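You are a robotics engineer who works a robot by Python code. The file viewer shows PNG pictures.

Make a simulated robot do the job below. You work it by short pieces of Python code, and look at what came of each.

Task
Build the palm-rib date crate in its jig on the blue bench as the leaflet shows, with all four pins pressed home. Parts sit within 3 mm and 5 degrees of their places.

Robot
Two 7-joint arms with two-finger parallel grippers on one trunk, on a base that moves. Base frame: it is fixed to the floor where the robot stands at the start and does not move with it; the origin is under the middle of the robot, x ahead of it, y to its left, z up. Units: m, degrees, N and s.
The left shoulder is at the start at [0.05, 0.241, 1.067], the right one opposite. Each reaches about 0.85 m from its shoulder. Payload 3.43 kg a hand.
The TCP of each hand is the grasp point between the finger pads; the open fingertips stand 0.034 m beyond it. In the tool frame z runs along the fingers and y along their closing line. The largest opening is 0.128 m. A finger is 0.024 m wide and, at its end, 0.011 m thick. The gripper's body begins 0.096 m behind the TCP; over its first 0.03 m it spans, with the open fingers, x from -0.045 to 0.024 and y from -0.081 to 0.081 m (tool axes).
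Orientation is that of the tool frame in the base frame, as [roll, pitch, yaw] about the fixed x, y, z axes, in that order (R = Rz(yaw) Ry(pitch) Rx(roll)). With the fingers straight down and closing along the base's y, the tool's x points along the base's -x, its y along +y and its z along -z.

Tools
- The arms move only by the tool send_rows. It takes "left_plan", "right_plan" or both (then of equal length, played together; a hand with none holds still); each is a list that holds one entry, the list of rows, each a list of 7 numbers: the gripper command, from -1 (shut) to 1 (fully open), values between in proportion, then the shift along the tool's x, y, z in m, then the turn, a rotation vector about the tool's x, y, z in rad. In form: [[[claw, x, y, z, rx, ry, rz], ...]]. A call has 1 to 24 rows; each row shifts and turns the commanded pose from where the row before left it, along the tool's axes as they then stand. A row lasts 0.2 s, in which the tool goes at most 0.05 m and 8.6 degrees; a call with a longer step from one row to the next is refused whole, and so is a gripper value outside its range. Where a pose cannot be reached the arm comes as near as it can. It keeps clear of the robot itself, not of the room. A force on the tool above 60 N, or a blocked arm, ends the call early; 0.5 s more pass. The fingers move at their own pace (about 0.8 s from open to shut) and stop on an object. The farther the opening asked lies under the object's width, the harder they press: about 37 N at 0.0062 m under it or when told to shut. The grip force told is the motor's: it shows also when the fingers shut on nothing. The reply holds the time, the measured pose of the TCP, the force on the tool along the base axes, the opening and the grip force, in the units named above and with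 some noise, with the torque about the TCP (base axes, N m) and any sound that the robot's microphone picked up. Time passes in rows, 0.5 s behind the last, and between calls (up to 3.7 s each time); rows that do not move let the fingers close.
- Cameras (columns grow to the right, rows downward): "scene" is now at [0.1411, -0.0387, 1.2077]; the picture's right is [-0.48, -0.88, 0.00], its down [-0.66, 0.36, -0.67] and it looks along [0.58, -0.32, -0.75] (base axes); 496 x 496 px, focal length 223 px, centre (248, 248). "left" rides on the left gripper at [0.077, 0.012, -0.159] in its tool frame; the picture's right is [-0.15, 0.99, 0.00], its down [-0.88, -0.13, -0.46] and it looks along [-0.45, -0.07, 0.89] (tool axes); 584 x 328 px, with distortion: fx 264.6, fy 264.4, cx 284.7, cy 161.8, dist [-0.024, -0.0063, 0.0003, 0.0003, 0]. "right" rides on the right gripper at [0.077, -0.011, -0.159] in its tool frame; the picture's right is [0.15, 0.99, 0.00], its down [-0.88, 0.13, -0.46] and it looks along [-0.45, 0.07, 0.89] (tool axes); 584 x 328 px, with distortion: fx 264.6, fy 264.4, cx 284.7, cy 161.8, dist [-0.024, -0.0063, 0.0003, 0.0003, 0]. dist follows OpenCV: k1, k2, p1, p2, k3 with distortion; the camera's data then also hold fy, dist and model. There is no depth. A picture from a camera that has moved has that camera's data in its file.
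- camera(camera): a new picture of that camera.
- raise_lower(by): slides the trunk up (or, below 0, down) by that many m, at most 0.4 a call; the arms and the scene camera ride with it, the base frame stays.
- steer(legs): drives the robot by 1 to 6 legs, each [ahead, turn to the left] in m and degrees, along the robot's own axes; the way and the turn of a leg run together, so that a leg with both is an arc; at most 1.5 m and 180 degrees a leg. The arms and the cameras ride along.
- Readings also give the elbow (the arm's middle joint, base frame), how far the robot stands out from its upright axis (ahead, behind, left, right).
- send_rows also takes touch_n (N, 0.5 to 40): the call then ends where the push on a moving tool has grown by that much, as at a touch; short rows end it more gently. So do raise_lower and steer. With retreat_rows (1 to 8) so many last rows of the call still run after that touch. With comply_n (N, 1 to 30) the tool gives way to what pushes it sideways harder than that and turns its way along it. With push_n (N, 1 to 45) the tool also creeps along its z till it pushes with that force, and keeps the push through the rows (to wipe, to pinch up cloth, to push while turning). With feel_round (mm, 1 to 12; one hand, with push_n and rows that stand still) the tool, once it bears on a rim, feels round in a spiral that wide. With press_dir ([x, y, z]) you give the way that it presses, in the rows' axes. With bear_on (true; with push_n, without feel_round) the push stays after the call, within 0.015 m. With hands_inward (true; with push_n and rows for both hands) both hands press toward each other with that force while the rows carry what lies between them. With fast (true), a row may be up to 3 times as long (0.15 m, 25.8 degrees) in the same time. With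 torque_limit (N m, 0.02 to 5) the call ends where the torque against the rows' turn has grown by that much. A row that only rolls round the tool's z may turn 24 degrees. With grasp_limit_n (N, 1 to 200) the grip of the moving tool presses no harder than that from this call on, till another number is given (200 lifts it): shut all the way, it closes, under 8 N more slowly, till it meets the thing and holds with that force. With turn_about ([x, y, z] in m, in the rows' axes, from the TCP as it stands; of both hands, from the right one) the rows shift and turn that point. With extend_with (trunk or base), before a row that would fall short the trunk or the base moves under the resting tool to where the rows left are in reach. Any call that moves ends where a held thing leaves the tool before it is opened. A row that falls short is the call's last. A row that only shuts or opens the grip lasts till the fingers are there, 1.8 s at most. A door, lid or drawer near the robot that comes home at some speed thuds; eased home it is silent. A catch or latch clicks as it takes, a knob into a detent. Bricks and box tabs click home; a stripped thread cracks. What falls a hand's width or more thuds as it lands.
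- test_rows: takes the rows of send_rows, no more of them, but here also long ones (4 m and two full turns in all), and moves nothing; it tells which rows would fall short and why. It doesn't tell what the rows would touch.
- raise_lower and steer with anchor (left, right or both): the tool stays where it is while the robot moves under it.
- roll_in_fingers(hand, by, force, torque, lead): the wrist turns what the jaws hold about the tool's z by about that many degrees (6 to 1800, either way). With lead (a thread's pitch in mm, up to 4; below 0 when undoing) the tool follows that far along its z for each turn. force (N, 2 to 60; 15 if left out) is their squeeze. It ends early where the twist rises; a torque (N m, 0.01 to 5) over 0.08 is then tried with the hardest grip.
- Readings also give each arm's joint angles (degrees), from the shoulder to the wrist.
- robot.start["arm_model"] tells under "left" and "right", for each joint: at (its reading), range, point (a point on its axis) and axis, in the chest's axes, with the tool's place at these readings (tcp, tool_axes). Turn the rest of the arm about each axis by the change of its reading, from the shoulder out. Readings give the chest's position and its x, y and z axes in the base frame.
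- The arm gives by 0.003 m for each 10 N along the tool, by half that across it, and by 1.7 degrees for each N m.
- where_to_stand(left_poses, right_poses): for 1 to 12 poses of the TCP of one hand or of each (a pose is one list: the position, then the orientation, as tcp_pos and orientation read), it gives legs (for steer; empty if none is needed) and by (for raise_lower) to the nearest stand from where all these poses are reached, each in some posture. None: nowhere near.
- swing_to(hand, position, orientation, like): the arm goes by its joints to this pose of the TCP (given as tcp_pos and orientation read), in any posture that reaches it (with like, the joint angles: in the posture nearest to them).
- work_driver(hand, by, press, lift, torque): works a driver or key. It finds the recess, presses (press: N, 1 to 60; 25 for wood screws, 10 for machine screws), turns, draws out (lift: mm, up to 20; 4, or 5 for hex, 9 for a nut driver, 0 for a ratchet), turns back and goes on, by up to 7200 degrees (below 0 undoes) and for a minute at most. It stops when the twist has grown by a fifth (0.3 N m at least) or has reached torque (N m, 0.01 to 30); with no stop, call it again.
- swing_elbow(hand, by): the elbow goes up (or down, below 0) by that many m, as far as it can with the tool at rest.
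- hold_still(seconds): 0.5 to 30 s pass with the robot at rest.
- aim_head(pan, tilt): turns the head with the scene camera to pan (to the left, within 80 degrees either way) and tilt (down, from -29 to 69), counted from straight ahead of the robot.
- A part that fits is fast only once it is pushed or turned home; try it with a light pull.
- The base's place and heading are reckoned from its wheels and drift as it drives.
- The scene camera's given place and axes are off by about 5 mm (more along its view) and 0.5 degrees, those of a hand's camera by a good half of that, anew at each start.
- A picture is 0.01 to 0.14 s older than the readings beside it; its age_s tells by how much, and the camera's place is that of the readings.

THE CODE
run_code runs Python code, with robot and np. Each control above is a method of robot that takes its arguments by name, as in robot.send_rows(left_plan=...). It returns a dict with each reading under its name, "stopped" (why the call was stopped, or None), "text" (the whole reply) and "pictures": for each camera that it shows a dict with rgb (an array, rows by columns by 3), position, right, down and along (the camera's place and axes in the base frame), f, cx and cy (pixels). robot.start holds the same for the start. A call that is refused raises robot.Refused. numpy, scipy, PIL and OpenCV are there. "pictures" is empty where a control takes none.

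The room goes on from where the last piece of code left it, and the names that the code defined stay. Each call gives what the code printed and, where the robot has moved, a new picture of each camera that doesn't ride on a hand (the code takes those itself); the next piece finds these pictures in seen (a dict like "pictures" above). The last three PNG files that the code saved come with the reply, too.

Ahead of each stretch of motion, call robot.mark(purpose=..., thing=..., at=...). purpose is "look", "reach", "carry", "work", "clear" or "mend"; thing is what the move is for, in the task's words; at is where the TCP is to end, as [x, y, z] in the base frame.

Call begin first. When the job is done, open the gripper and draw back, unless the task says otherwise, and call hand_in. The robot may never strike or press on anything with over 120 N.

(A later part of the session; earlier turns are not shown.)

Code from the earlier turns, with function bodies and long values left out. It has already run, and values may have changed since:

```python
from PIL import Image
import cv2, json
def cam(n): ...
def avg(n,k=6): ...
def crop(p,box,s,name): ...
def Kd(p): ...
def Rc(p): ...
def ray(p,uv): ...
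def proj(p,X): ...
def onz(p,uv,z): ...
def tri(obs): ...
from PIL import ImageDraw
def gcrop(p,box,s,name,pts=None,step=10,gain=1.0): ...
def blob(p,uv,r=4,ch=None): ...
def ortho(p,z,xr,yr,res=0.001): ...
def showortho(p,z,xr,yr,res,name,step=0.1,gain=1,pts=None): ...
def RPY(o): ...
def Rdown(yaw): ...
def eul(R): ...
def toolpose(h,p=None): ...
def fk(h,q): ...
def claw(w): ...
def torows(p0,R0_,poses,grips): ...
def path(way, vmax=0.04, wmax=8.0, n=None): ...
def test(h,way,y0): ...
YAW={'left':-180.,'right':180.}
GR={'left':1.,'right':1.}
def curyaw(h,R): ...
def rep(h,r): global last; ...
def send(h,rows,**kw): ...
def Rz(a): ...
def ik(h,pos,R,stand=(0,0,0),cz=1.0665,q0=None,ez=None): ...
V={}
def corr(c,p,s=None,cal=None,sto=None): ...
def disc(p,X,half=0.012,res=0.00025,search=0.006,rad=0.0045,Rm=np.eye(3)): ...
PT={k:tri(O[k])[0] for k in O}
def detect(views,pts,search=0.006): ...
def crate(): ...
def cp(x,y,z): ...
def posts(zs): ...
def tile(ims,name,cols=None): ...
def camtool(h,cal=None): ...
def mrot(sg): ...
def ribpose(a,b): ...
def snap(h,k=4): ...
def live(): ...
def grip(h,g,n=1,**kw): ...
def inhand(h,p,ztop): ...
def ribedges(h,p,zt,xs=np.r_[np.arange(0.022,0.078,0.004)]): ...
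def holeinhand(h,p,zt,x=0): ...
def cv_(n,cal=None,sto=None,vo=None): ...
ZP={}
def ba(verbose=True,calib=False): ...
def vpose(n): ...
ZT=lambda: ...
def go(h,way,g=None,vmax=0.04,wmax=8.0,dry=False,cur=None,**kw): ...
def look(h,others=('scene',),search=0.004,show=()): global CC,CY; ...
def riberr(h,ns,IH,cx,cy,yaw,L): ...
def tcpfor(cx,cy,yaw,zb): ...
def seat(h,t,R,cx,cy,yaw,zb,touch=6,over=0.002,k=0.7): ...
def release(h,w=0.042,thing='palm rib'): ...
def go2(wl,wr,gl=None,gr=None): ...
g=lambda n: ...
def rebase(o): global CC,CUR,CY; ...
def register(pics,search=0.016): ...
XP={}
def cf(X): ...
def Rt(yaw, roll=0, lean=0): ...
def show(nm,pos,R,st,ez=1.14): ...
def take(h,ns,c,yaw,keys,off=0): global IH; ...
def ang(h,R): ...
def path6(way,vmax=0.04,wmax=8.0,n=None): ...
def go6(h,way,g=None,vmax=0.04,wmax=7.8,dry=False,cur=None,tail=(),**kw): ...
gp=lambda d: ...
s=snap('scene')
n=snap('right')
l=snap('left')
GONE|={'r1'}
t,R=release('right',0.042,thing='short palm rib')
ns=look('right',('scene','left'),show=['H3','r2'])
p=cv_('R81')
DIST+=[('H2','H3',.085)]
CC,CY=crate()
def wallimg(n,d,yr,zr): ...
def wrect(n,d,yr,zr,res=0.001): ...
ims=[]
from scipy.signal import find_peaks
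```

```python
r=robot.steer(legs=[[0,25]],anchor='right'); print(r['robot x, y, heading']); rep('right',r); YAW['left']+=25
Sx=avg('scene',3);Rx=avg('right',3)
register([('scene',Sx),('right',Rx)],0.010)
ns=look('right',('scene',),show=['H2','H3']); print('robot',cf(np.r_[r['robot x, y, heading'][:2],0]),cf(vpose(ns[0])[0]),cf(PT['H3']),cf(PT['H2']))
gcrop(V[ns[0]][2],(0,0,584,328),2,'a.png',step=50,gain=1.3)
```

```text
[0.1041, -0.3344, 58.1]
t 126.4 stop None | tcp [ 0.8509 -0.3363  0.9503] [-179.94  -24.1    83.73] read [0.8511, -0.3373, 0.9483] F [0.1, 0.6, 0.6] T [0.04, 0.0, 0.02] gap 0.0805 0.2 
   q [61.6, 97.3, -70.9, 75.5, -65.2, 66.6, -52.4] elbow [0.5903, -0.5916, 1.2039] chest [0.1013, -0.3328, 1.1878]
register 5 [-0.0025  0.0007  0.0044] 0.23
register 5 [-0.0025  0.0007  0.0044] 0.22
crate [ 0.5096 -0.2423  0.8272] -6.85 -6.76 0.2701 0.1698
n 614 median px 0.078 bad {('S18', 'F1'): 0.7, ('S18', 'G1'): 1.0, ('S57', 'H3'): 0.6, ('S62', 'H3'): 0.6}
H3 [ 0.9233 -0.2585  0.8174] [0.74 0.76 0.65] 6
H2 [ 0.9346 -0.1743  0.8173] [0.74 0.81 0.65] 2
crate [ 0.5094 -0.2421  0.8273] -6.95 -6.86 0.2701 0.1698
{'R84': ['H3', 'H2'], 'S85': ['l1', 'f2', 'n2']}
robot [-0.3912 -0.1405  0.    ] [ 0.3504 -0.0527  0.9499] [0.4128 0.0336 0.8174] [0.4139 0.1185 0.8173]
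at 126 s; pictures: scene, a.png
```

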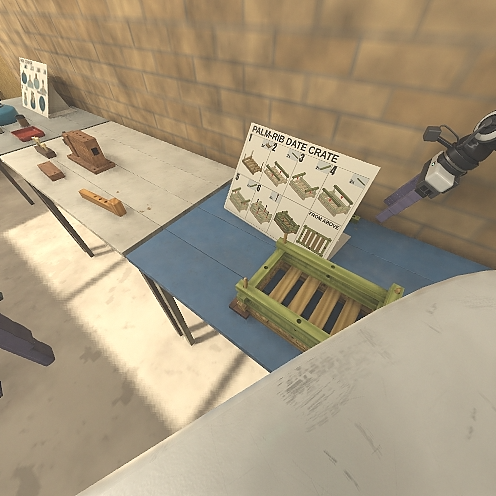

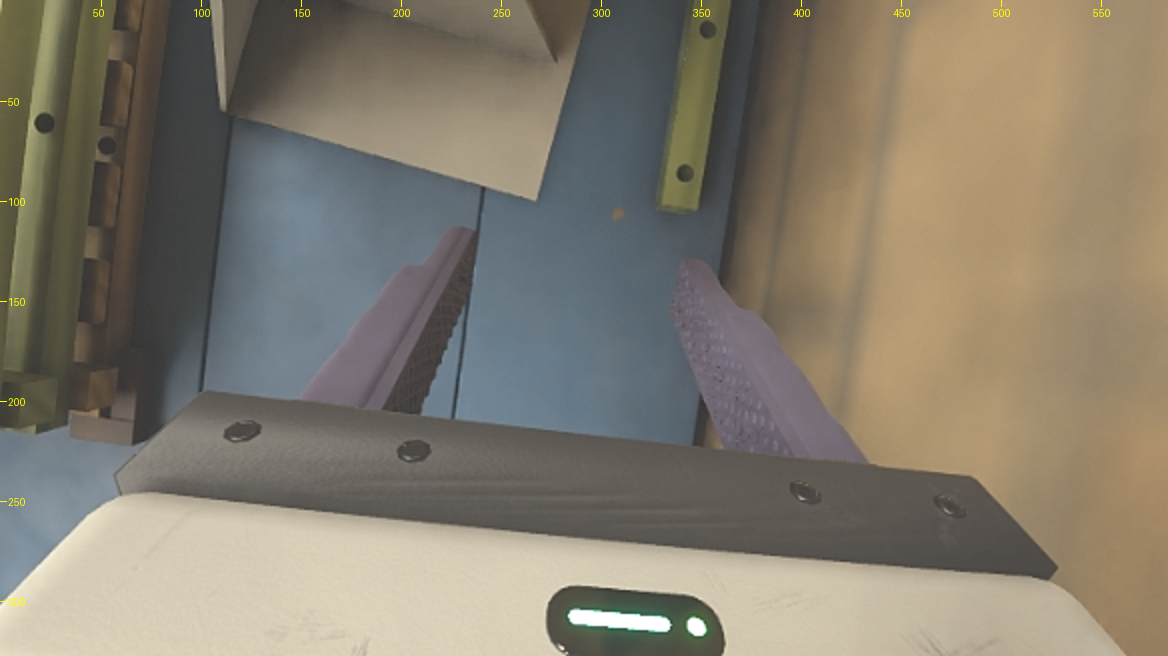

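```python
aH=lambda:[CY+90,-2,24]
def hp(dz,dx=0,dy=0): return [*(cp(.3935+dx,.064+dy,ZT()+.009+dz)-Rt(*aH())[:,2]*.034),*aH()]
go6('right',[hp(.032,-.003,-.012),hp(0)],dry=True)
robot.mark(purpose='reach',thing='short palm rib',at=[*map(float,hp(0)[:3])])
r=go6('right',[hp(.034,-.004,-.012)],g=claw(.072),cur=vpose(ns[0]),vmax=0.03)
ns=look('right',('scene',),show=['H2','H3']); t,R=vpose(ns[0]); print('tip',cf(t+R[:,2]*.034),'body',cf(t+R@[-.024,.0625,-.096]),'wrist',cf(t-R[:,2]*.236),'elbow',cf(r['right_elbow']))
gcrop(V[ns[0]][2],(0,0,584,328),2,'a.png',step=50,gain=1.3)
```

```text
dry 6 every row is in reach
t 128.1 stop None | tcp [ 0.8979 -0.2507  0.8704] [178.15 -24.    83.77] read [0.8968, -0.251, 0.8709] F [-0.3, 0.4, -0.6] T [0.02, 0.0, 0.0] gap 0.0722 0.1 
   q [60.1, 75.6, -70.3, 54.3, -71.6, 61.6, -54.3] elbow [0.6299, -0.5001, 1.1471] chest [0.1013, -0.3329, 1.1878]
n 619 median px 0.077 bad {('S18', 'F1'): 0.7, ('S18', 'G1'): 1.0, ('S57', 'H3'): 0.6, ('S62', 'H3'): 0.6}
H3 [ 0.9226 -0.2589  0.8176] [0.56 0.56 0.64] 7
H2 [ 0.934  -0.1747  0.8173] [0.56 0.6  0.64] 3
crate [ 0.5091 -0.2422  0.8273] -7.0 -6.91 0.2701 0.1698
{'R86': ['H3', 'H2'], 'S87': ['l1', 'f2', 'n2']}
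tip [0.3888 0.0527 0.8392] body [ 0.448  -0.0221  0.95  ] wrist [ 0.3815 -0.0571  1.0858] elbow [ 0.1513 -0.2414  1.1471]
at 128 s; pictures: scene, a.png
```

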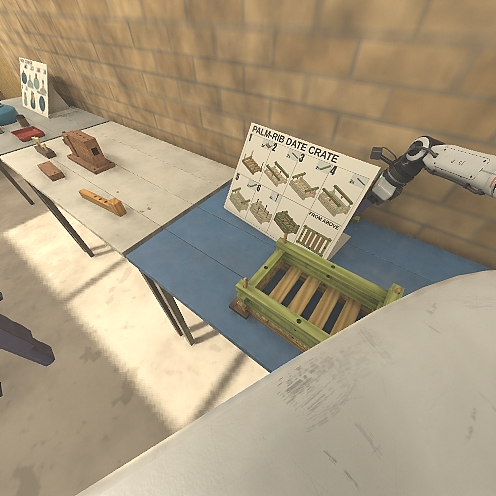

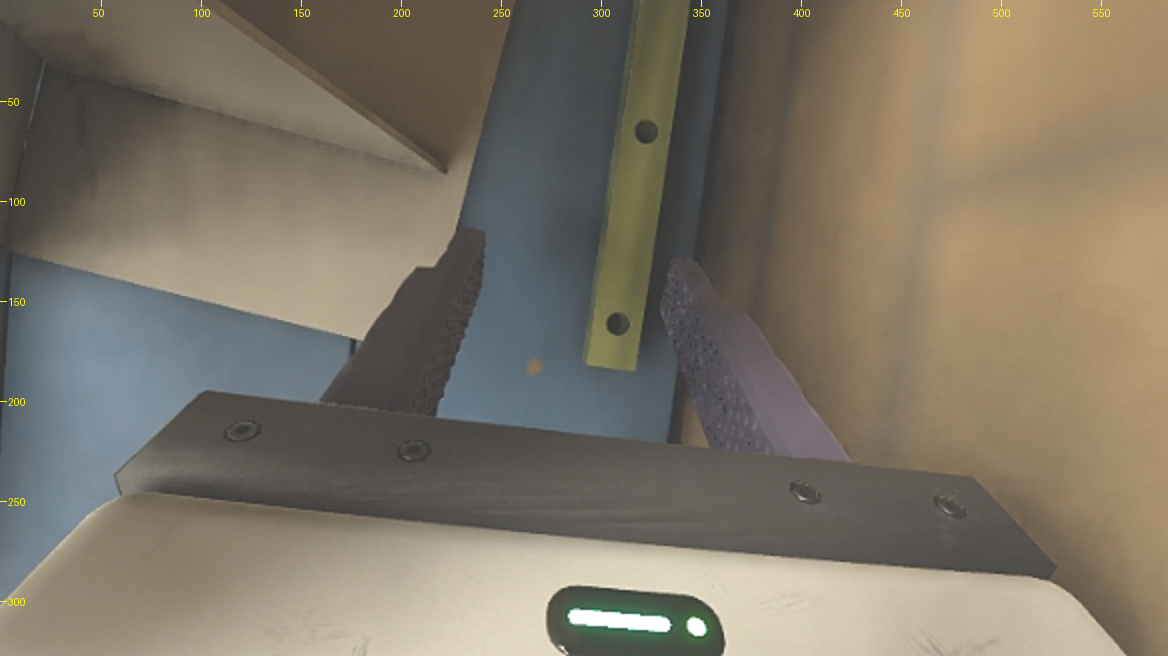

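```python
r=go6('right',[hp(.022,0,-.008),hp(0)],cur=(t,R),vmax=0.012,touch_n=4)
assert not r['stopped']
t,R=toolpose('right'); print('tip',cf(t+R[:,2]*.034))
r=send('right',[[claw(w),0,0,0,0,0,0] for w in(.062,.052,.042,.034,.027,.02)]+[[-1,0,0,0,0,0,0]]); GR['right']=-1; GONE|={'H2','H3'}
n=snap('right'); p=cv_(n); t,R=toolpose('right',V[n][2])
hs=[disc(p,cp(.3935,y,ZT()+.02),search=0.008,half=0.017) for y in(.0335,.1185)]; print([None if d is None else (cf(d[1]),d[2]) for d in hs])
gcrop(V[n][2],(0,0,584,328),2,'a.png',step=50,gain=1.3)
```

```text
t 129.9 stop None | tcp [ 0.906  -0.2415  0.8388] [177.65 -24.03  84.  ] read [0.9033, -0.2414, 0.8379] F [-0.3, 0.9, -0.5] T [-0.01, -0.01, 0.0] gap 0.0722 0.0 
   q [57.8, 70.9, -70.4, 48.1, -70.6, 59.0, -57.8] elbow [0.6287, -0.4781, 1.1293] chest [0.1013, -0.3328, 1.1878]
tip [0.395  0.0628 0.8078]
t 131.9 stop None | tcp [ 0.9059 -0.2413  0.8389] [177.67 -24.06  84.04] read [0.9033, -0.2412, 0.838] F [1.2, 0.4, -1.0] T [-0.02, 0.02, -0.02] gap 0.0209 36.3 
   q [57.8, 70.8, -70.3, 48.0, -70.5, 59.0, -57.8] elbow [0.6287, -0.4781, 1.1293] chest [0.1013, -0.3328, 1.1878]
[(array([0.3947, 0.0351, 0.8174]), np.float64(0.005077777777777779)), (array([0.3944, 0.1205, 0.8174]), np.float64(0.005208333333333336))]
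at 132 s; pictures: scene, a.png
```

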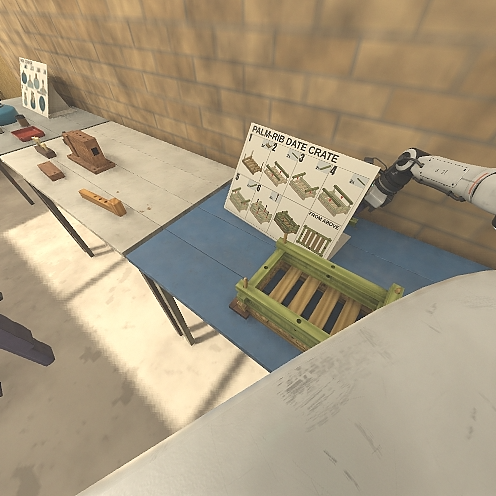

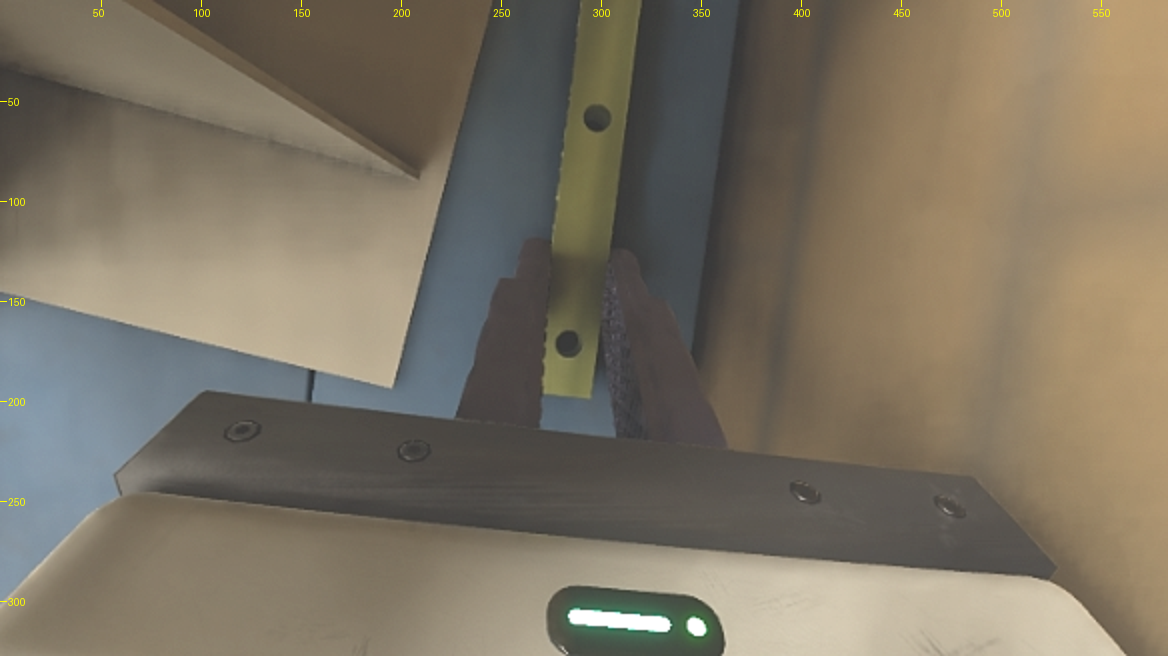

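```python
HT=[R.T@(d[1]-t) for d in hs]; print(HT, np.linalg.norm(HT[1]-HT[0]))
ex=(HT[1]-HT[0])/np.linalg.norm(HT[1]-HT[0]); LEAN=np.degrees(np.arctan2(ex[2],ex[0])); YIN=np.degrees(np.arcsin(ex[1])); print(LEAN,YIN)
RM=np.c_[ex,[0,1,0],np.cross(ex,[0,1,0])]; UV0=[d[0] for d in hs]
def hcheck(p):
    ct=camtool('right'); ct['rgb']=p['rgb']
    for X,u in zip(HT,UV0):
        d=disc(ct,X,search=0.005,Rm=RM); print('  hole px shift',None if d is None else ((d[0]-u).round(2),round(d[2]*1000,2)))
def gpose(x,y,z,yaw,roll=0): return [*(cp(x,y,z)-Rt(CY+yaw,roll,LEAN)[:,2]*.034),CY+yaw,roll,LEAN]
def htarget(zb): return [*(cp(0,.135,zb+.02)-Rt(CY+180+YIN,0,LEAN)@HT[1]),CY+180+YIN,0,LEAN]
robot.mark(purpose='carry',thing='short palm rib',at=[*map(float,htarget(ZT()+.1)[:3])])
r=go6('right',[gpose(.392,.05,.825,90,-2),gpose(.385,-.06,.84,90,-1.5),gpose(.372,-.19,.86,90,-1)],vmax=0.035)
n=snap('right'); hcheck(V[n][2]); crop(V[n][2],(0,0,584,328),2,'a.png')
WAY=[gpose(.27,-.195,.955,120),gpose(.15,-.10,.968,160),gpose(.075,.05,.965,178),htarget(ZT()+.146)]
P_=go6('right',WAY,dry=True)
for q,Q in P_: print(cf(q+Q@(HT[1]+ex*.105))-[0,0,.02],cf(q+Q@[-.045,0,-.096]))
```

```text
[array([-0.0216,  0.0001,  0.0139]), array([ 0.0564, -0.0001,  0.0488])] 0.08539249508096212
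24.071830552480606 -0.12364964023090957
t 134.2 stop None | tcp [ 0.8519 -0.4905  0.8928] [178.76 -24.12  83.47] read [0.852, -0.4914, 0.8926] F [-0.3, 0.3, -0.9] T [-0.03, 0.01, -0.03] gap 0.0208 36.3 
   q [50.5, 106.2, -86.9, 65.1, -36.7, 57.9, -85.4] elbow [0.5627, -0.6189, 1.2307] chest [0.1014, -0.3328, 1.1876]
  hole px shift None
  hole px shift (array([-0.1 , -0.38]), np.float64(5.09))
dry 17 every row is in reach
[ 0.3478 -0.0301  0.8668] [ 0.3624 -0.2863  0.9774]
[ 0.3009 -0.0347  0.8972] [ 0.3492 -0.2867  1.0079]
[ 0.2545 -0.0411  0.9232] [ 0.3361 -0.2844  1.0339]
[ 0.2101 -0.0495  0.9404] [ 0.3234 -0.2797  1.0512]
[ 0.1683 -0.0586  0.9467] [ 0.311  -0.2718  1.0575]
[ 0.129  -0.0628  0.9503] [ 0.2987 -0.2553  1.0611]
[ 0.0919 -0.063   0.9532] [ 0.2855 -0.2314  1.064 ]
[ 0.0568 -0.0601  0.9555] [ 0.2709 -0.2014  1.0663]
[ 0.0232 -0.0536  0.957 ] [ 0.2541 -0.1654  1.0679]
[-0.0079 -0.0423  0.9575] [ 0.235  -0.125   1.0683]
[-0.0334 -0.0261  0.9572] [ 0.2165 -0.0844  1.0681]
[-0.0545 -0.0058  0.9567] [ 0.1993 -0.0437  1.0675]
[-0.0717  0.0184  0.9559] [ 0.184  -0.003   1.0667]
[-0.0849  0.0475  0.9548] [0.1714 0.0372 1.0656]
[-0.0945  0.0811  0.9522] [0.1621 0.0767 1.063 ]
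[-0.1022  0.1164  0.9465] [0.1544 0.1156 1.0574]
[-0.105   0.135   0.9434] [0.1516 0.1348 1.0542]
at 134 s; pictures: scene, a.png
```

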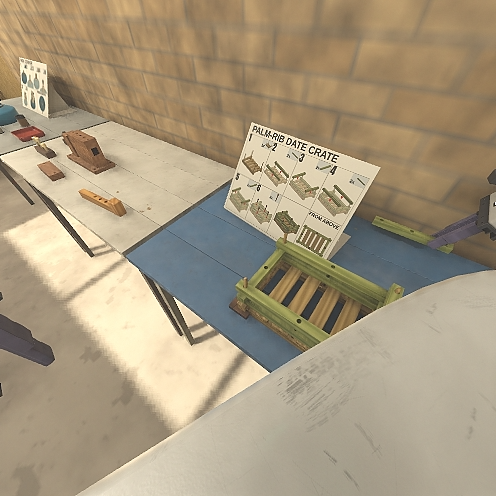

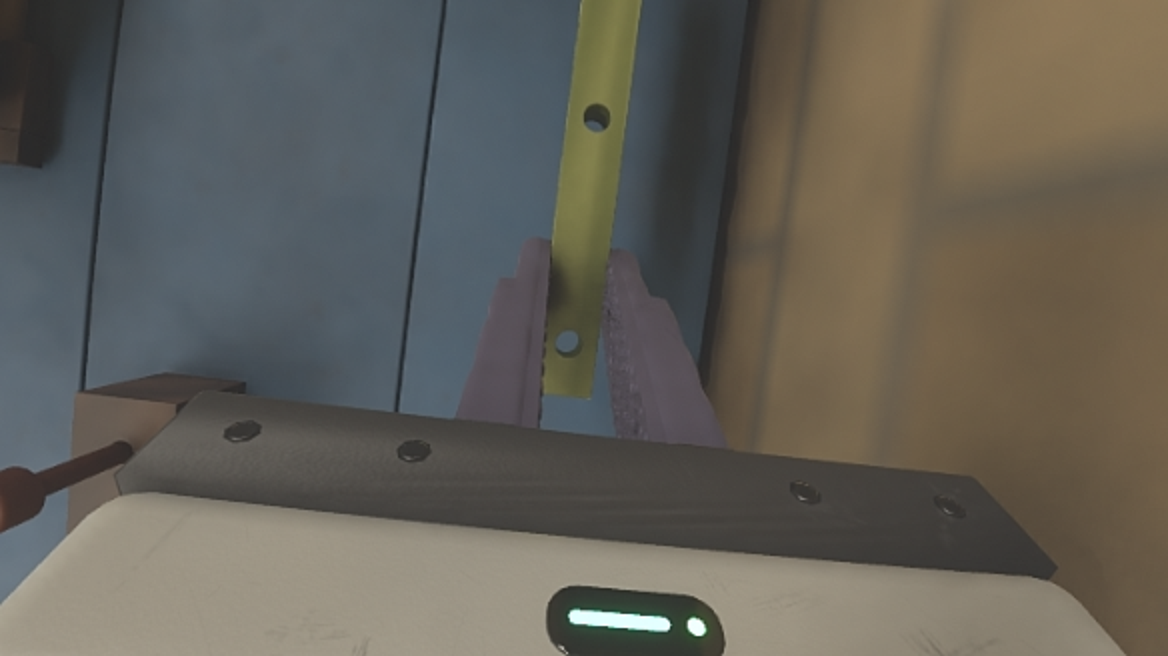

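```python
r=go6('right',WAY)
ns=look('right',('scene',)); hcheck(V[ns[0]][2]); t,R=vpose(ns[0])
for x in(-.085,0,.085):
    X=t+R@(HT[1]+ex*x); d=disc(cv_(ns[1]),X,search=0.004); print(x,((cf(X)-[-x,.135,ZT()+.152])*1000).round(1),None if d is None else ((cf(d[1])-[-x,.135,0])[:2]*1000).round(1))
print('read-vis',(r['right_tcp_pos']-t)*1000)
gcrop(V[ns[0]][2],(0,0,584,328),2,'a.png',pts=proj(cv_(ns[0]),posts([ZT()+.132])),step=50);gcrop(V[ns[1]][2],(210,180,410,360),5,'b.png')
gcrop(V[ns[0]][2],(255,145,315,205),12,'c.png',pts=proj(cv_(ns[0]),np.r_[posts([ZT()+.132]),[t+R@HT[0]]]),gain=1.5)
```

```text
t 138.0 stop None | tcp [ 0.5952 -0.1142  0.9804] [-180.    -24.17  172.7 ] read [0.5957, -0.1149, 0.9816] F [-0.1, -0.6, -0.4] T [0.0, -0.01, -0.02] gap 0.0208 36.0 
   q [61.0, 57.0, -47.1, 89.6, -81.0, 105.7, -83.1] elbow [0.6341, -0.4095, 1.1141] chest [0.1013, -0.3329, 1.1882]
n 623 median px 0.077 bad {('S18', 'F1'): 0.7, ('S18', 'G1'): 1.0, ('S57', 'H3'): 0.6, ('S62', 'H3'): 0.6}
crate [ 0.5084 -0.2423  0.8276] -7.02 -6.93 0.2701 0.1698
{'R90': ['f2'], 'S91': ['l1', 'f2', 'n2']}
  hole px shift None
  hole px shift None
-0.085 [1.  3.  9.4] None
0 [1.  3.3 9.5] [2.8 4.2]
0.085 [1.  3.5 9.6] [2.5 4.4]
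read-vis [-1.3704 -0.7376  0.9879]
at 138 s; pictures: scene, a.png, b.png, c.png
```

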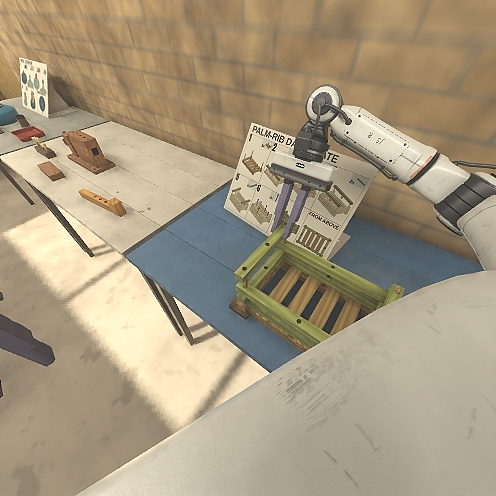

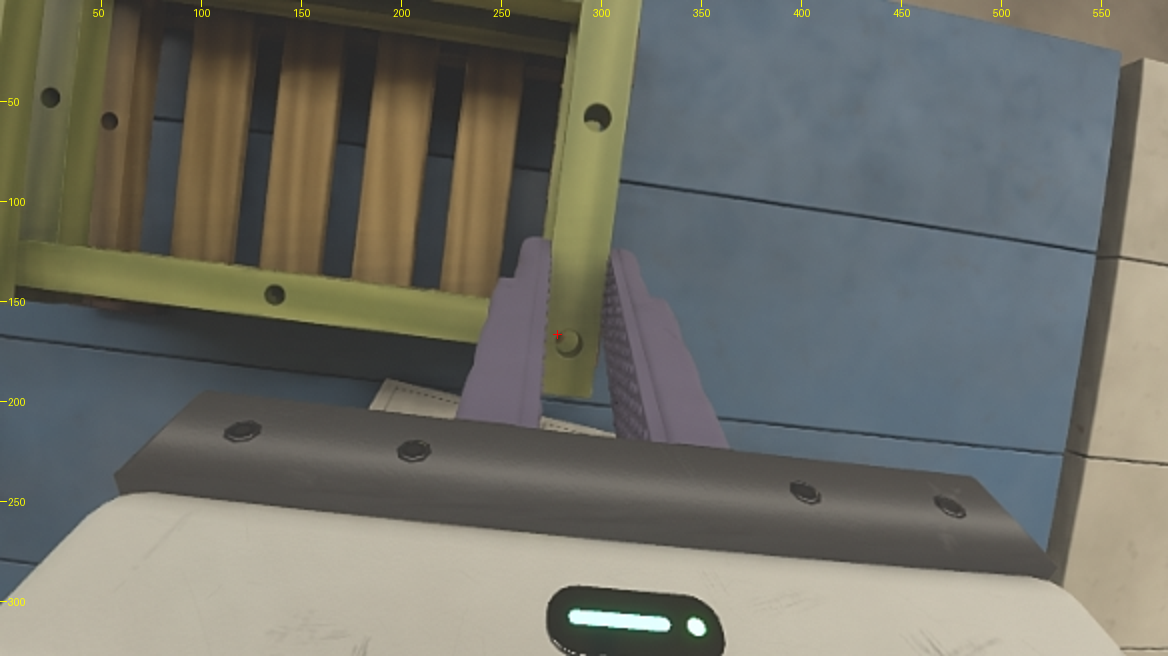

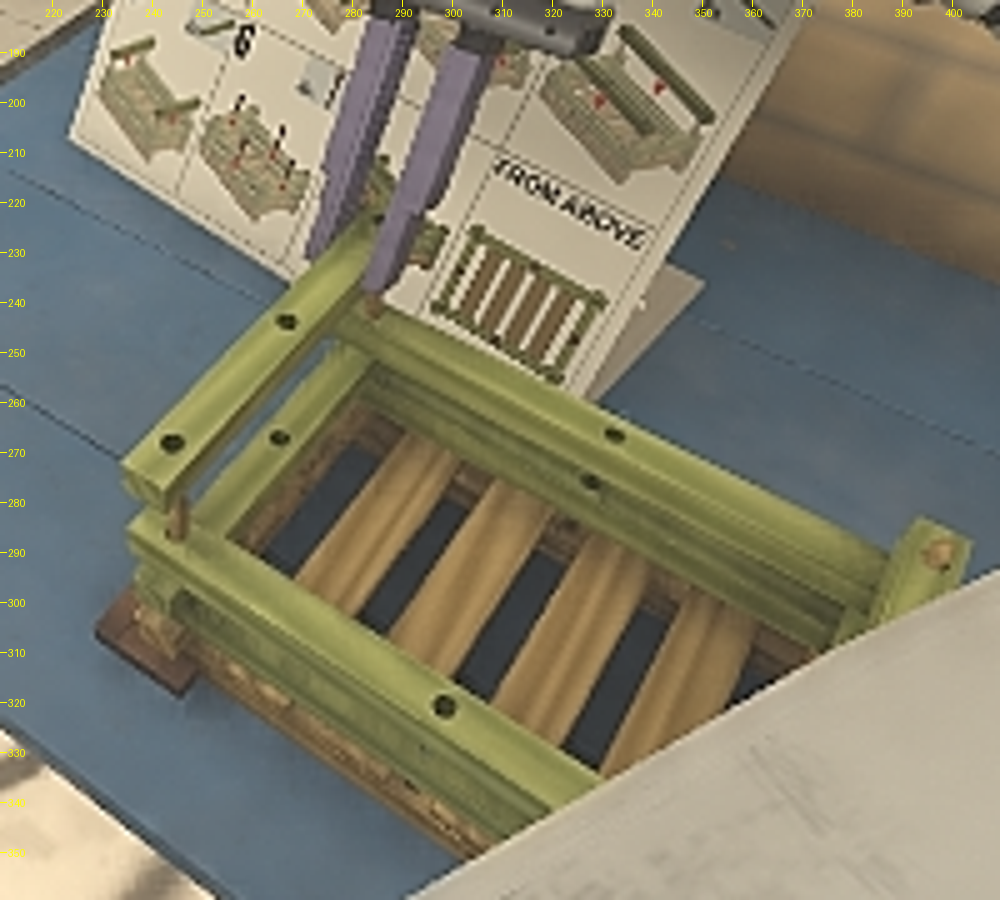

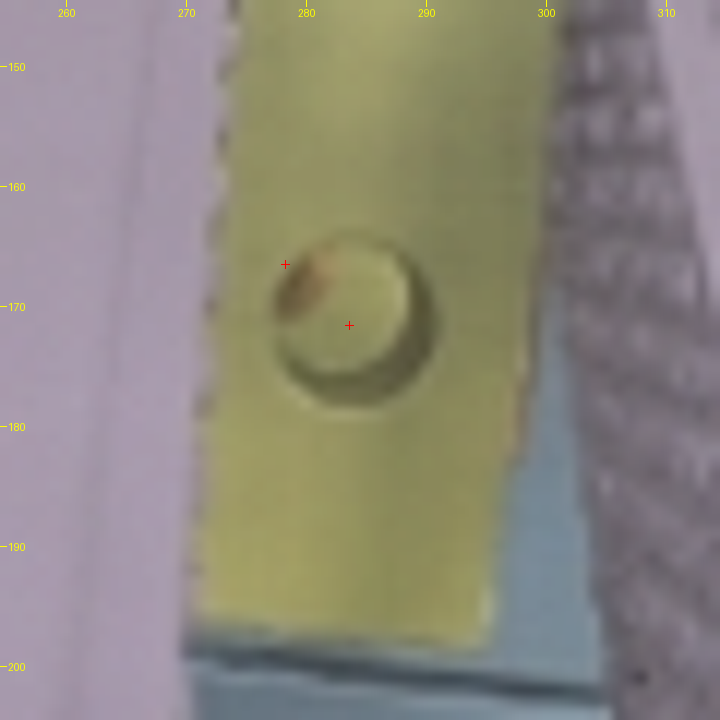

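```python
def hreport():
    global ns,t,R
    ns=look('right',('scene',)); t,R=vpose(ns[0])
    for x in(-.085,0,.085):
        X=t+R@(HT[1]+ex*x); d=disc(cv_(ns[1]),X,search=0.004); print(x,((cf(X)-[-x,.135,ZT()+.152])*1000).round(1),None if d is None else ((cf(d[1])-[-x,.135,0])[:2]*1000).round(1))
    gcrop(V[ns[1]][2],(210,180,410,360),5,'b.png')
    gcrop(V[ns[0]][2],(255,145,315,205),12,'c.png',pts=proj(cv_(ns[0]),np.r_[posts([ZT()+.132]),[t+R@HT[0]]]),gain=1.5)
r=go6('right',[htarget(ZT()+.137)],cur=(t+Rz(CY)@[.0011,.0005,0],R),vmax=0.01,touch_n=4)
hreport()
```

```text
t 138.9 stop None | tcp [ 0.5941 -0.1171  0.9777] [-179.99  -24.13  173.19] read [0.5936, -0.1173, 0.9768] F [0.5, -1.3, 0.4] T [-0.02, -0.02, 0.02] gap 0.0208 36.9 
   q [60.2, 57.5, -47.1, 90.4, -81.0, 105.2, -83.4] elbow [0.6337, -0.4143, 1.1108] chest [0.1014, -0.3327, 1.1882]
n 627 median px 0.076 bad {('S18', 'F1'): 0.7, ('S18', 'G1'): 1.0, ('S57', 'H3'): 0.7, ('S62', 'H3'): 0.6}
crate [ 0.5084 -0.2424  0.8277] -7.02 -6.93 0.2701 0.1698
{'R92': ['f2'], 'S93': ['l1', 'f2', 'n2']}
-0.085 [-1.   0.3  6.3] None
0 [-1.  -0.2  6.4] [-0.   0.2]
0.085 [-1.  -0.7  6.5] [-0.1 -0.8]
at 139 s; pictures: scene, b.png, c.png
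```

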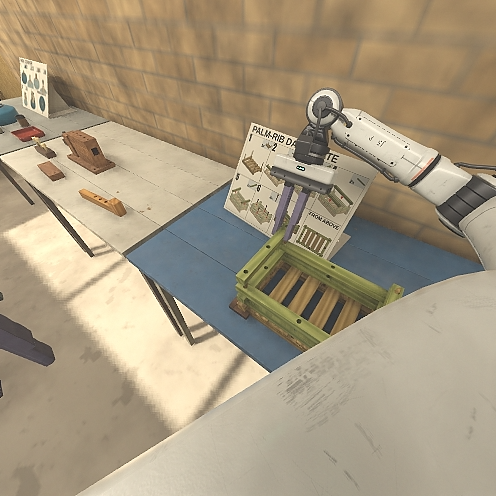

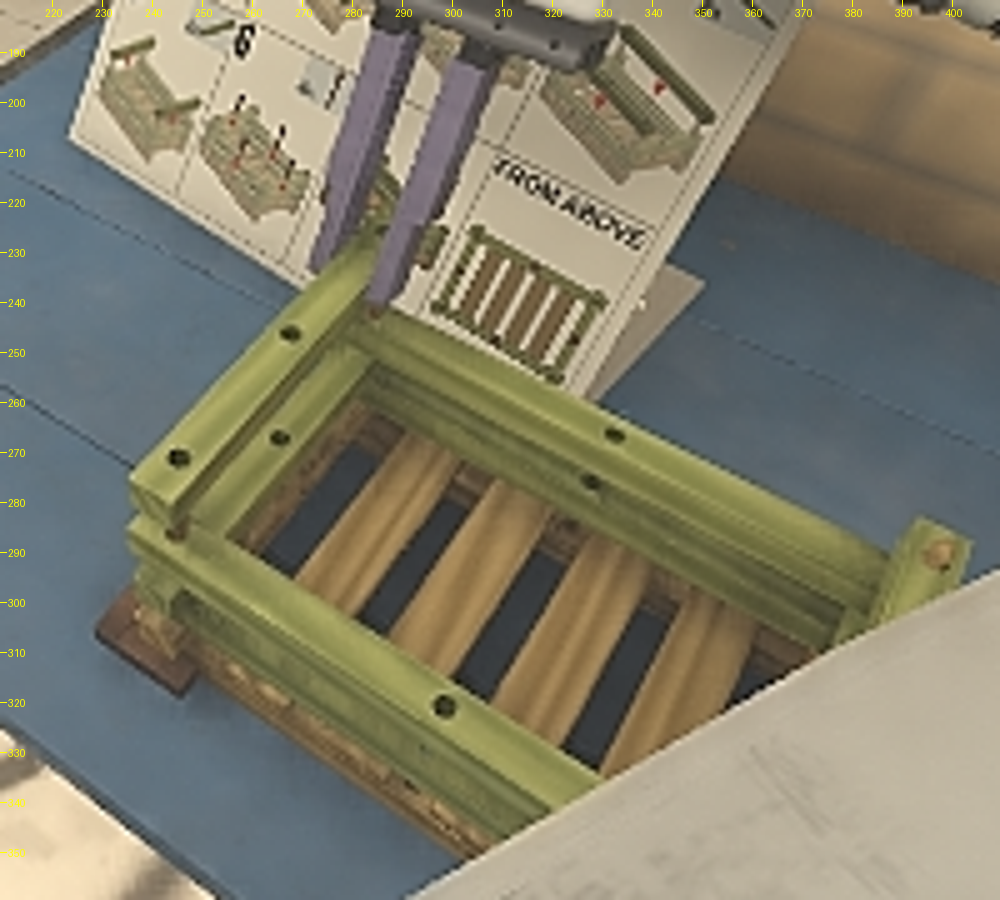

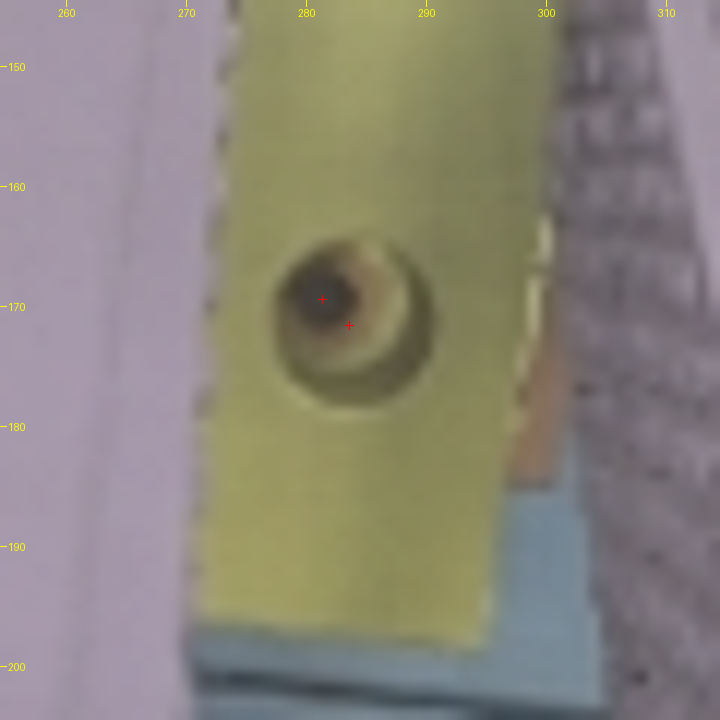

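```python
w=np.array(htarget(ZT()+.0985)); a0=np.array(ang('right',R)); w[:2]=t[:2]+.5*(w[:2]-t[:2]); w[3:]=a0+.5*(w[3:]-a0)
r=go6('right',[[w[0],w[1],t[2]-.005,*w[3:]],list(w)],cur=(t,R),vmax=0.01,touch_n=4); print('wanted',w[2]+.0015)
hreport()
```

```text
t 140.8 stop None | tcp [ 0.5957 -0.1186  0.9385] [-179.82  -24.06  172.67] read [0.5948, -0.1173, 0.9383] F [0.3, 3.2, 0.5] T [0.05, -0.02, -0.08] gap 0.0208 36.3 
   q [56.0, 57.8, -48.4, 90.1, -83.2, 100.8, -85.8] elbow [0.6309, -0.4196, 1.1001] chest [0.1014, -0.3327, 1.1882]
wanted 0.9393096681122991
n 630 median px 0.077 bad {('S18', 'F1'): 0.7, ('S18', 'G1'): 1.0, ('S57', 'H3'): 0.7, ('S62', 'H3'): 0.6}
crate [ 0.5084 -0.2425  0.8277] -7.01 -6.92 0.2701 0.1698
{'R94': ['f2'], 'S95': ['f2', 'n2']}
-0.085 [  0.3  -1.2 -33. ] None
0 [  0.3  -1.  -33. ] [1.9 0.3]
0.085 [  0.3  -0.8 -33. ] [2.9 0.2]
at 141 s; pictures: scene, b.png, c.png
```

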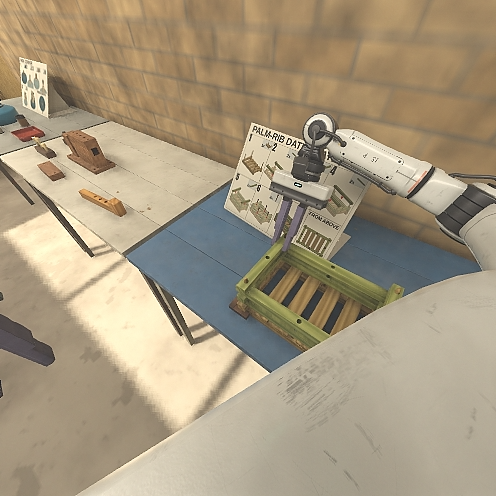

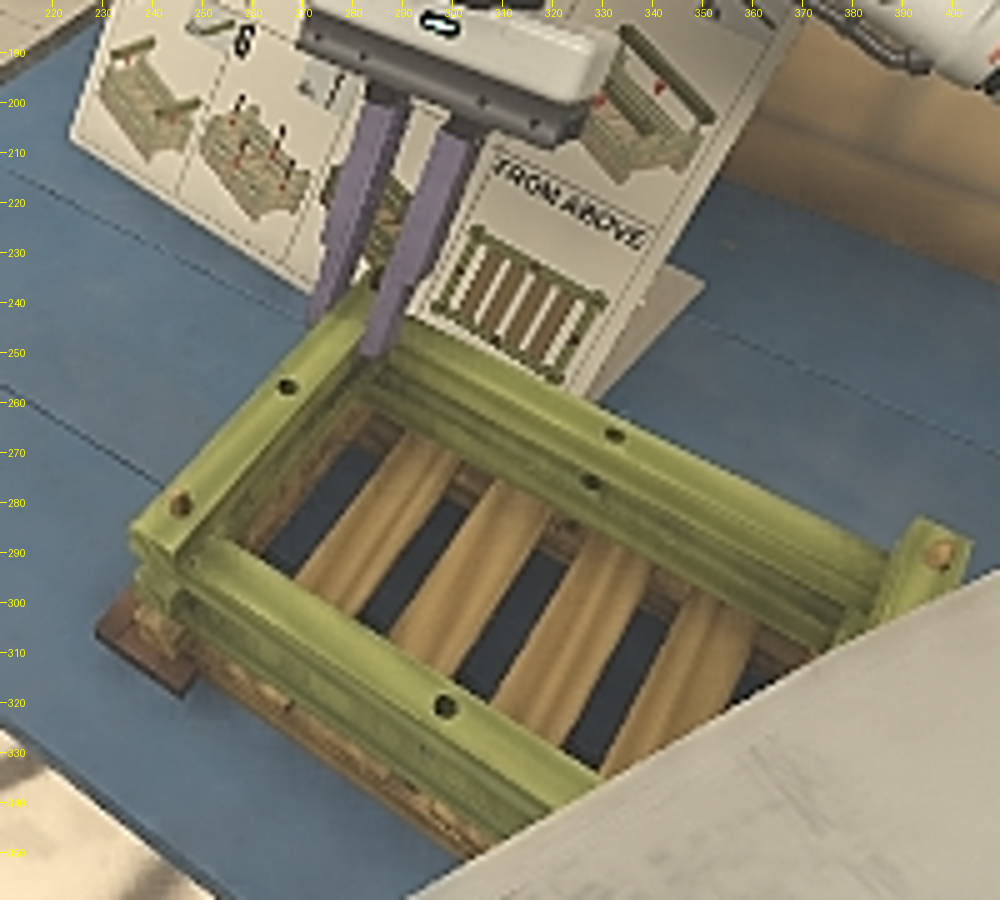

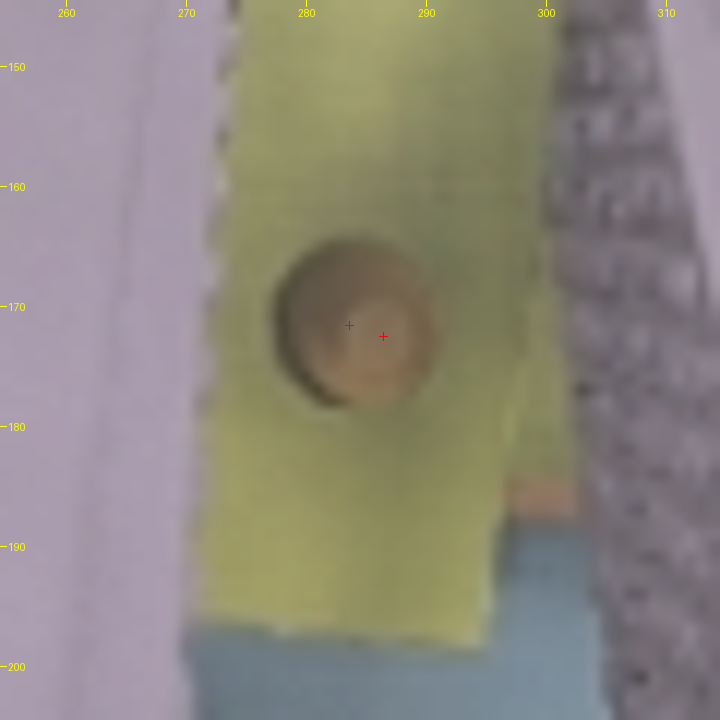

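```python
GONE|={'l1'}
t,R=release('right',0.040,thing='short palm rib')
PT['l2']=cp(0,.135,ZT()+.12); ZP['l2']=.10
robot.mark(purpose='reach',thing='pin',at=[*map(float,XP['p0'][:2]),0.934])
c=cf(t)
r=go6('right',[[*cp(c[0]+.005,c[1]-.002,.985),CY+177,0,21],[*cp(.13,.03,1.01),CY+120,0,0]])
ns=look('right',('scene',),show=['l2']); print(cf(PT['l2']))
r=robot.steer(legs=[[0,-30]]); print(r['robot x, y, heading']); rep('right',r); YAW['left']-=30
register([('scene',avg('scene',3)),('right',avg('right',3)),('left',avg('left',3))],0.010)
ns=look('right',('scene','left'),show=['l2','r2','f2','n2']); print([cf(PT[k]) for k in('l2','r2','f2','n2')],cf(vpose(ns[0])[0]))
PP=lambda:np.array([XP['p%d'%i] for i in range(4)])
gcrop(V[ns[0]][2],(0,0,584,328),2,'a.png',pts=proj(cv_(ns[0]),PP()),step=50);gcrop(V[ns[1]][2],(120,190,420,380),4,'b.png',pts=proj(cv_(ns[1]),PP()));crop(V[ns[2]][2],(0,0,584,328),2,'c.png')
```

```text
t 144.3 stop None | tcp [ 0.6421 -0.226   1.0094] [-179.8    -0.13  113.36] read [0.6429, -0.228, 1.0083] F [0.5, 0.1, 0.3] T [0.01, 0.01, 0.01] gap 0.0399 0.1 
   q [59.5, 79.0, -45.2, 113.7, -89.0, 105.6, -22.6] elbow [0.6279, -0.5194, 1.1633] chest [0.1014, -0.3328, 1.1882]
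n 635 median px 0.076 bad {('S18', 'F1'): 0.7, ('S18', 'G1'): 1.0, ('S57', 'H3'): 0.7, ('S62', 'H3'): 0.6}
l2 [ 0.5254 -0.1086  0.9178] [0.71 0.58 0.66] 1
crate [ 0.5084 -0.2425  0.8277] -7.02 -6.93 0.2701 0.1698
{'R96': ['f2', 'r2'], 'S97': ['f2', 'n2', 'l2']}
[0.0005 0.135  0.9178]
[0.1036, -0.3329, 28.8]
t 146.4 stop None | tcp [ 0.624  -0.5065  1.0097] [-179.97   -0.44   83.68] read [0.6239, -0.5082, 1.0088] F [-0.8, 0.0, -0.2] T [0.0, 0.04, -0.01] gap 0.0399 0.0 
   q [59.3, 79.1, -45.1, 113.9, -89.1, 105.3, -22.6] elbow [0.4653, -0.7519, 1.1609] chest [0.1014, -0.333, 1.1882]
register 7 [ 0.0016  0.0014 -0.0061] 0.21
register 7 [ 0.0016  0.0015 -0.0062] 0.19
crate [ 0.5084 -0.2408  0.8277] -6.66 -6.58 0.2701 0.1698
n 642 median px 0.076 bad {('S18', 'F1'): 0.7, ('S18', 'G1'): 1.0, ('S57', 'H3'): 0.7, ('S62', 'H3'): 0.6}
f2 [ 0.5925 -0.2511  0.8982] [0.71 0.67 0.55] 26
n2 [ 0.4236 -0.2298  0.8978] [0.68 0.65 0.54] 17
r2 [ 0.4919 -0.3749  0.9178] [0.73 0.69 0.6 ] 3
l2 [ 0.5245 -0.1069  0.918 ] [0.79 0.66 0.63] 3
crate [ 0.5086 -0.2407  0.8278] -6.72 -6.63 0.2701 0.1698
{'R98': [], 'S99': ['f2', 'n2', 'r2', 'l2'], 'L100': ['f2', 'n2', 'l2']}
[array([0.0003, 0.1347, 0.918 ]), array([-0.0009, -0.1352,  0.9178]), array([ 0.0846, -0.0005,  0.8982]), array([-0.0856,  0.001 ,  0.8978])] [ 0.1456 -0.2505  1.0097]
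at 146 s; pictures: scene, a.png, b.png, c.png
```

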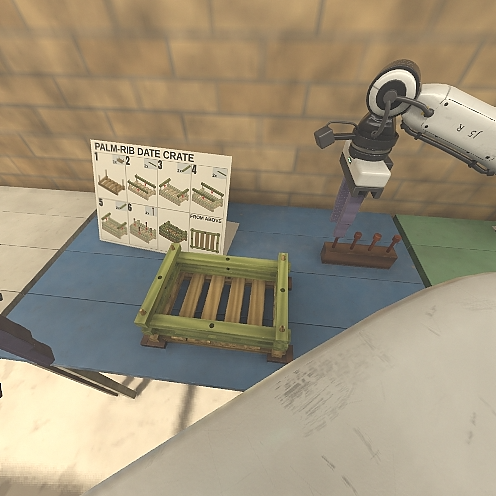

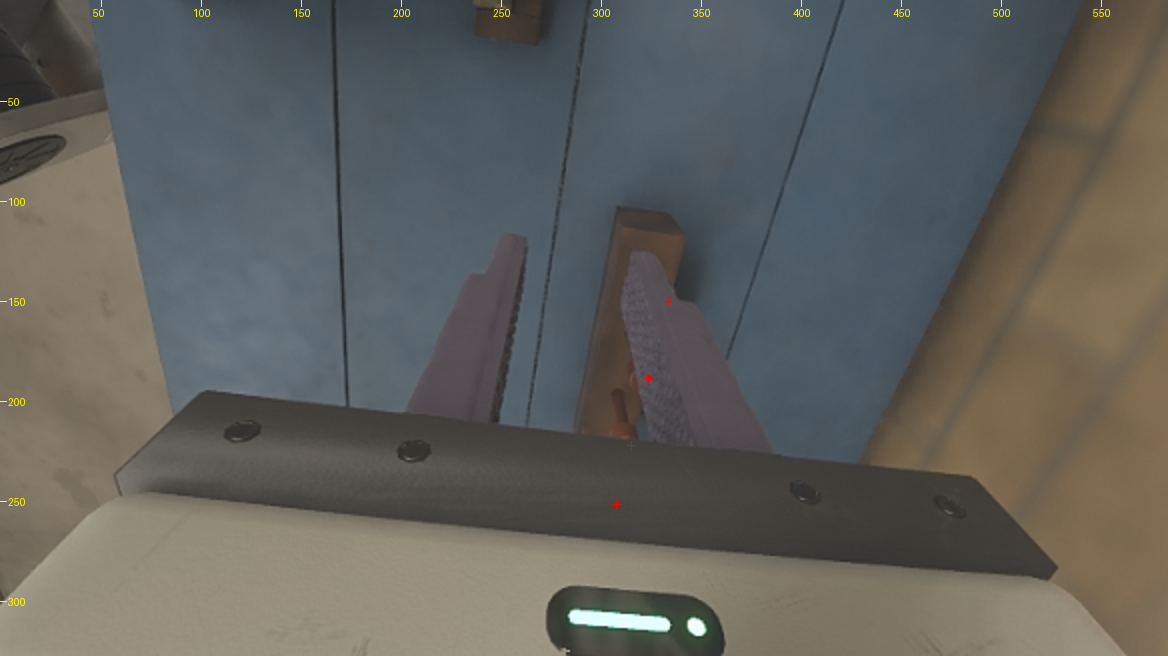

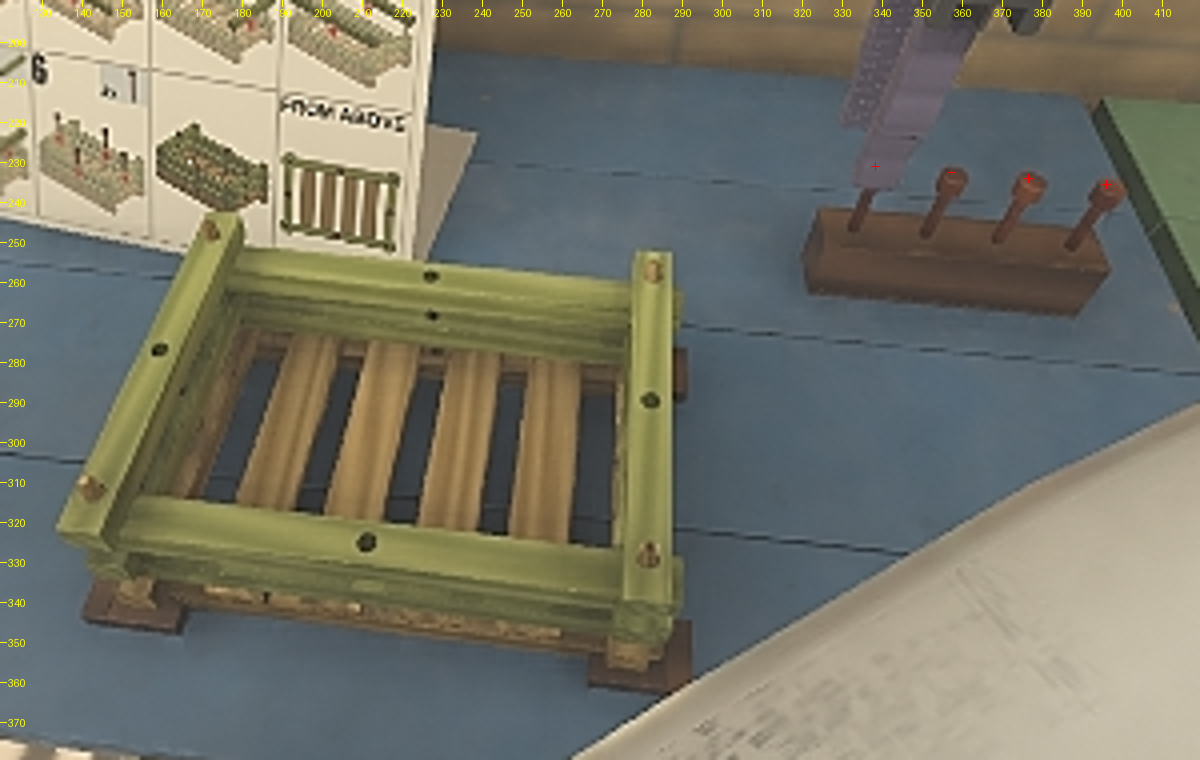

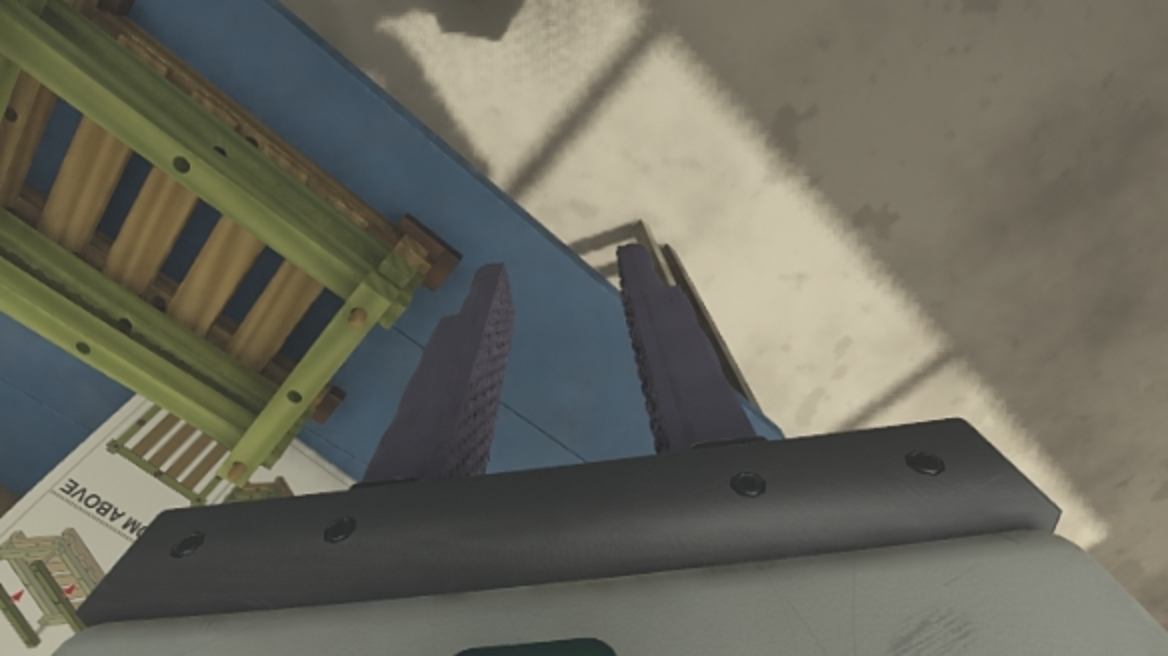

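```python
for i in range(4): XP['p%d'%i][2]=ZT()+.1145
p0=XP['p0']; YP=CY+90
r=go('right',[[p0[0]-.004,p0[1],0.98,YP],[p0[0],p0[1],0.96,YP]],g=claw(.036),vmax=0.025)
ns=look('right',('scene','left')); print(cf(vpose(ns[0])[0]))
def circ(c,r,n=16,Rm=np.eye(3)): 
    a=np.linspace(0,2*np.pi,n,endpoint=False); return np.asarray(c)+r*(np.cos(a)[:,None]*Rm[:,0]+np.sin(a)[:,None]*Rm[:,1])
def pinmodel(X,hh=.016,rh=.008): return np.r_[circ(X,rh),circ(X-[0,0,hh],rh),circ([X[0],X[1],ZT()+.055],.004,8)]
p=cv_('R61'); gcrop(p,(0,20,280,120),4.6,'a.png',pts=proj(p,np.concatenate([pinmodel(X) for X in PP()[1:]])),gain=1.8,step=20)
p=cv_(ns[0]); gcrop(p,(230,70,350,220),7,'b.png',pts=proj(p,np.concatenate([pinmodel(X) for X in PP()[:2]])),gain=1.6)
```

```text
t 147.8 stop None | tcp [ 0.6778 -0.5474  0.9591] [179.79   0.17  83.24] read [0.6766, -0.5486, 0.9584] F [-0.2, 0.2, 0.0] T [0.0, 0.02, -0.04] gap 0.036 0.2 
   q [53.8, 79.7, -48.0, 101.8, -94.9, 97.3, -35.4] elbow [0.4624, -0.7579, 1.1591] chest [0.1014, -0.3328, 1.1882]
n 649 median px 0.075 bad {('S18', 'F1'): 0.7, ('S18', 'G1'): 1.0, ('S57', 'H3'): 0.7, ('S62', 'H3'): 0.6}
crate [ 0.5085 -0.2407  0.8278] -6.72 -6.63 0.2701 0.1698
{'R101': [], 'S102': ['f2', 'n2', 'r2', 'l2'], 'L103': ['f2', 'n2', 'l2']}
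[ 0.2039 -0.2849  0.9591]
at 148 s; pictures: scene, a.png, b.png
```

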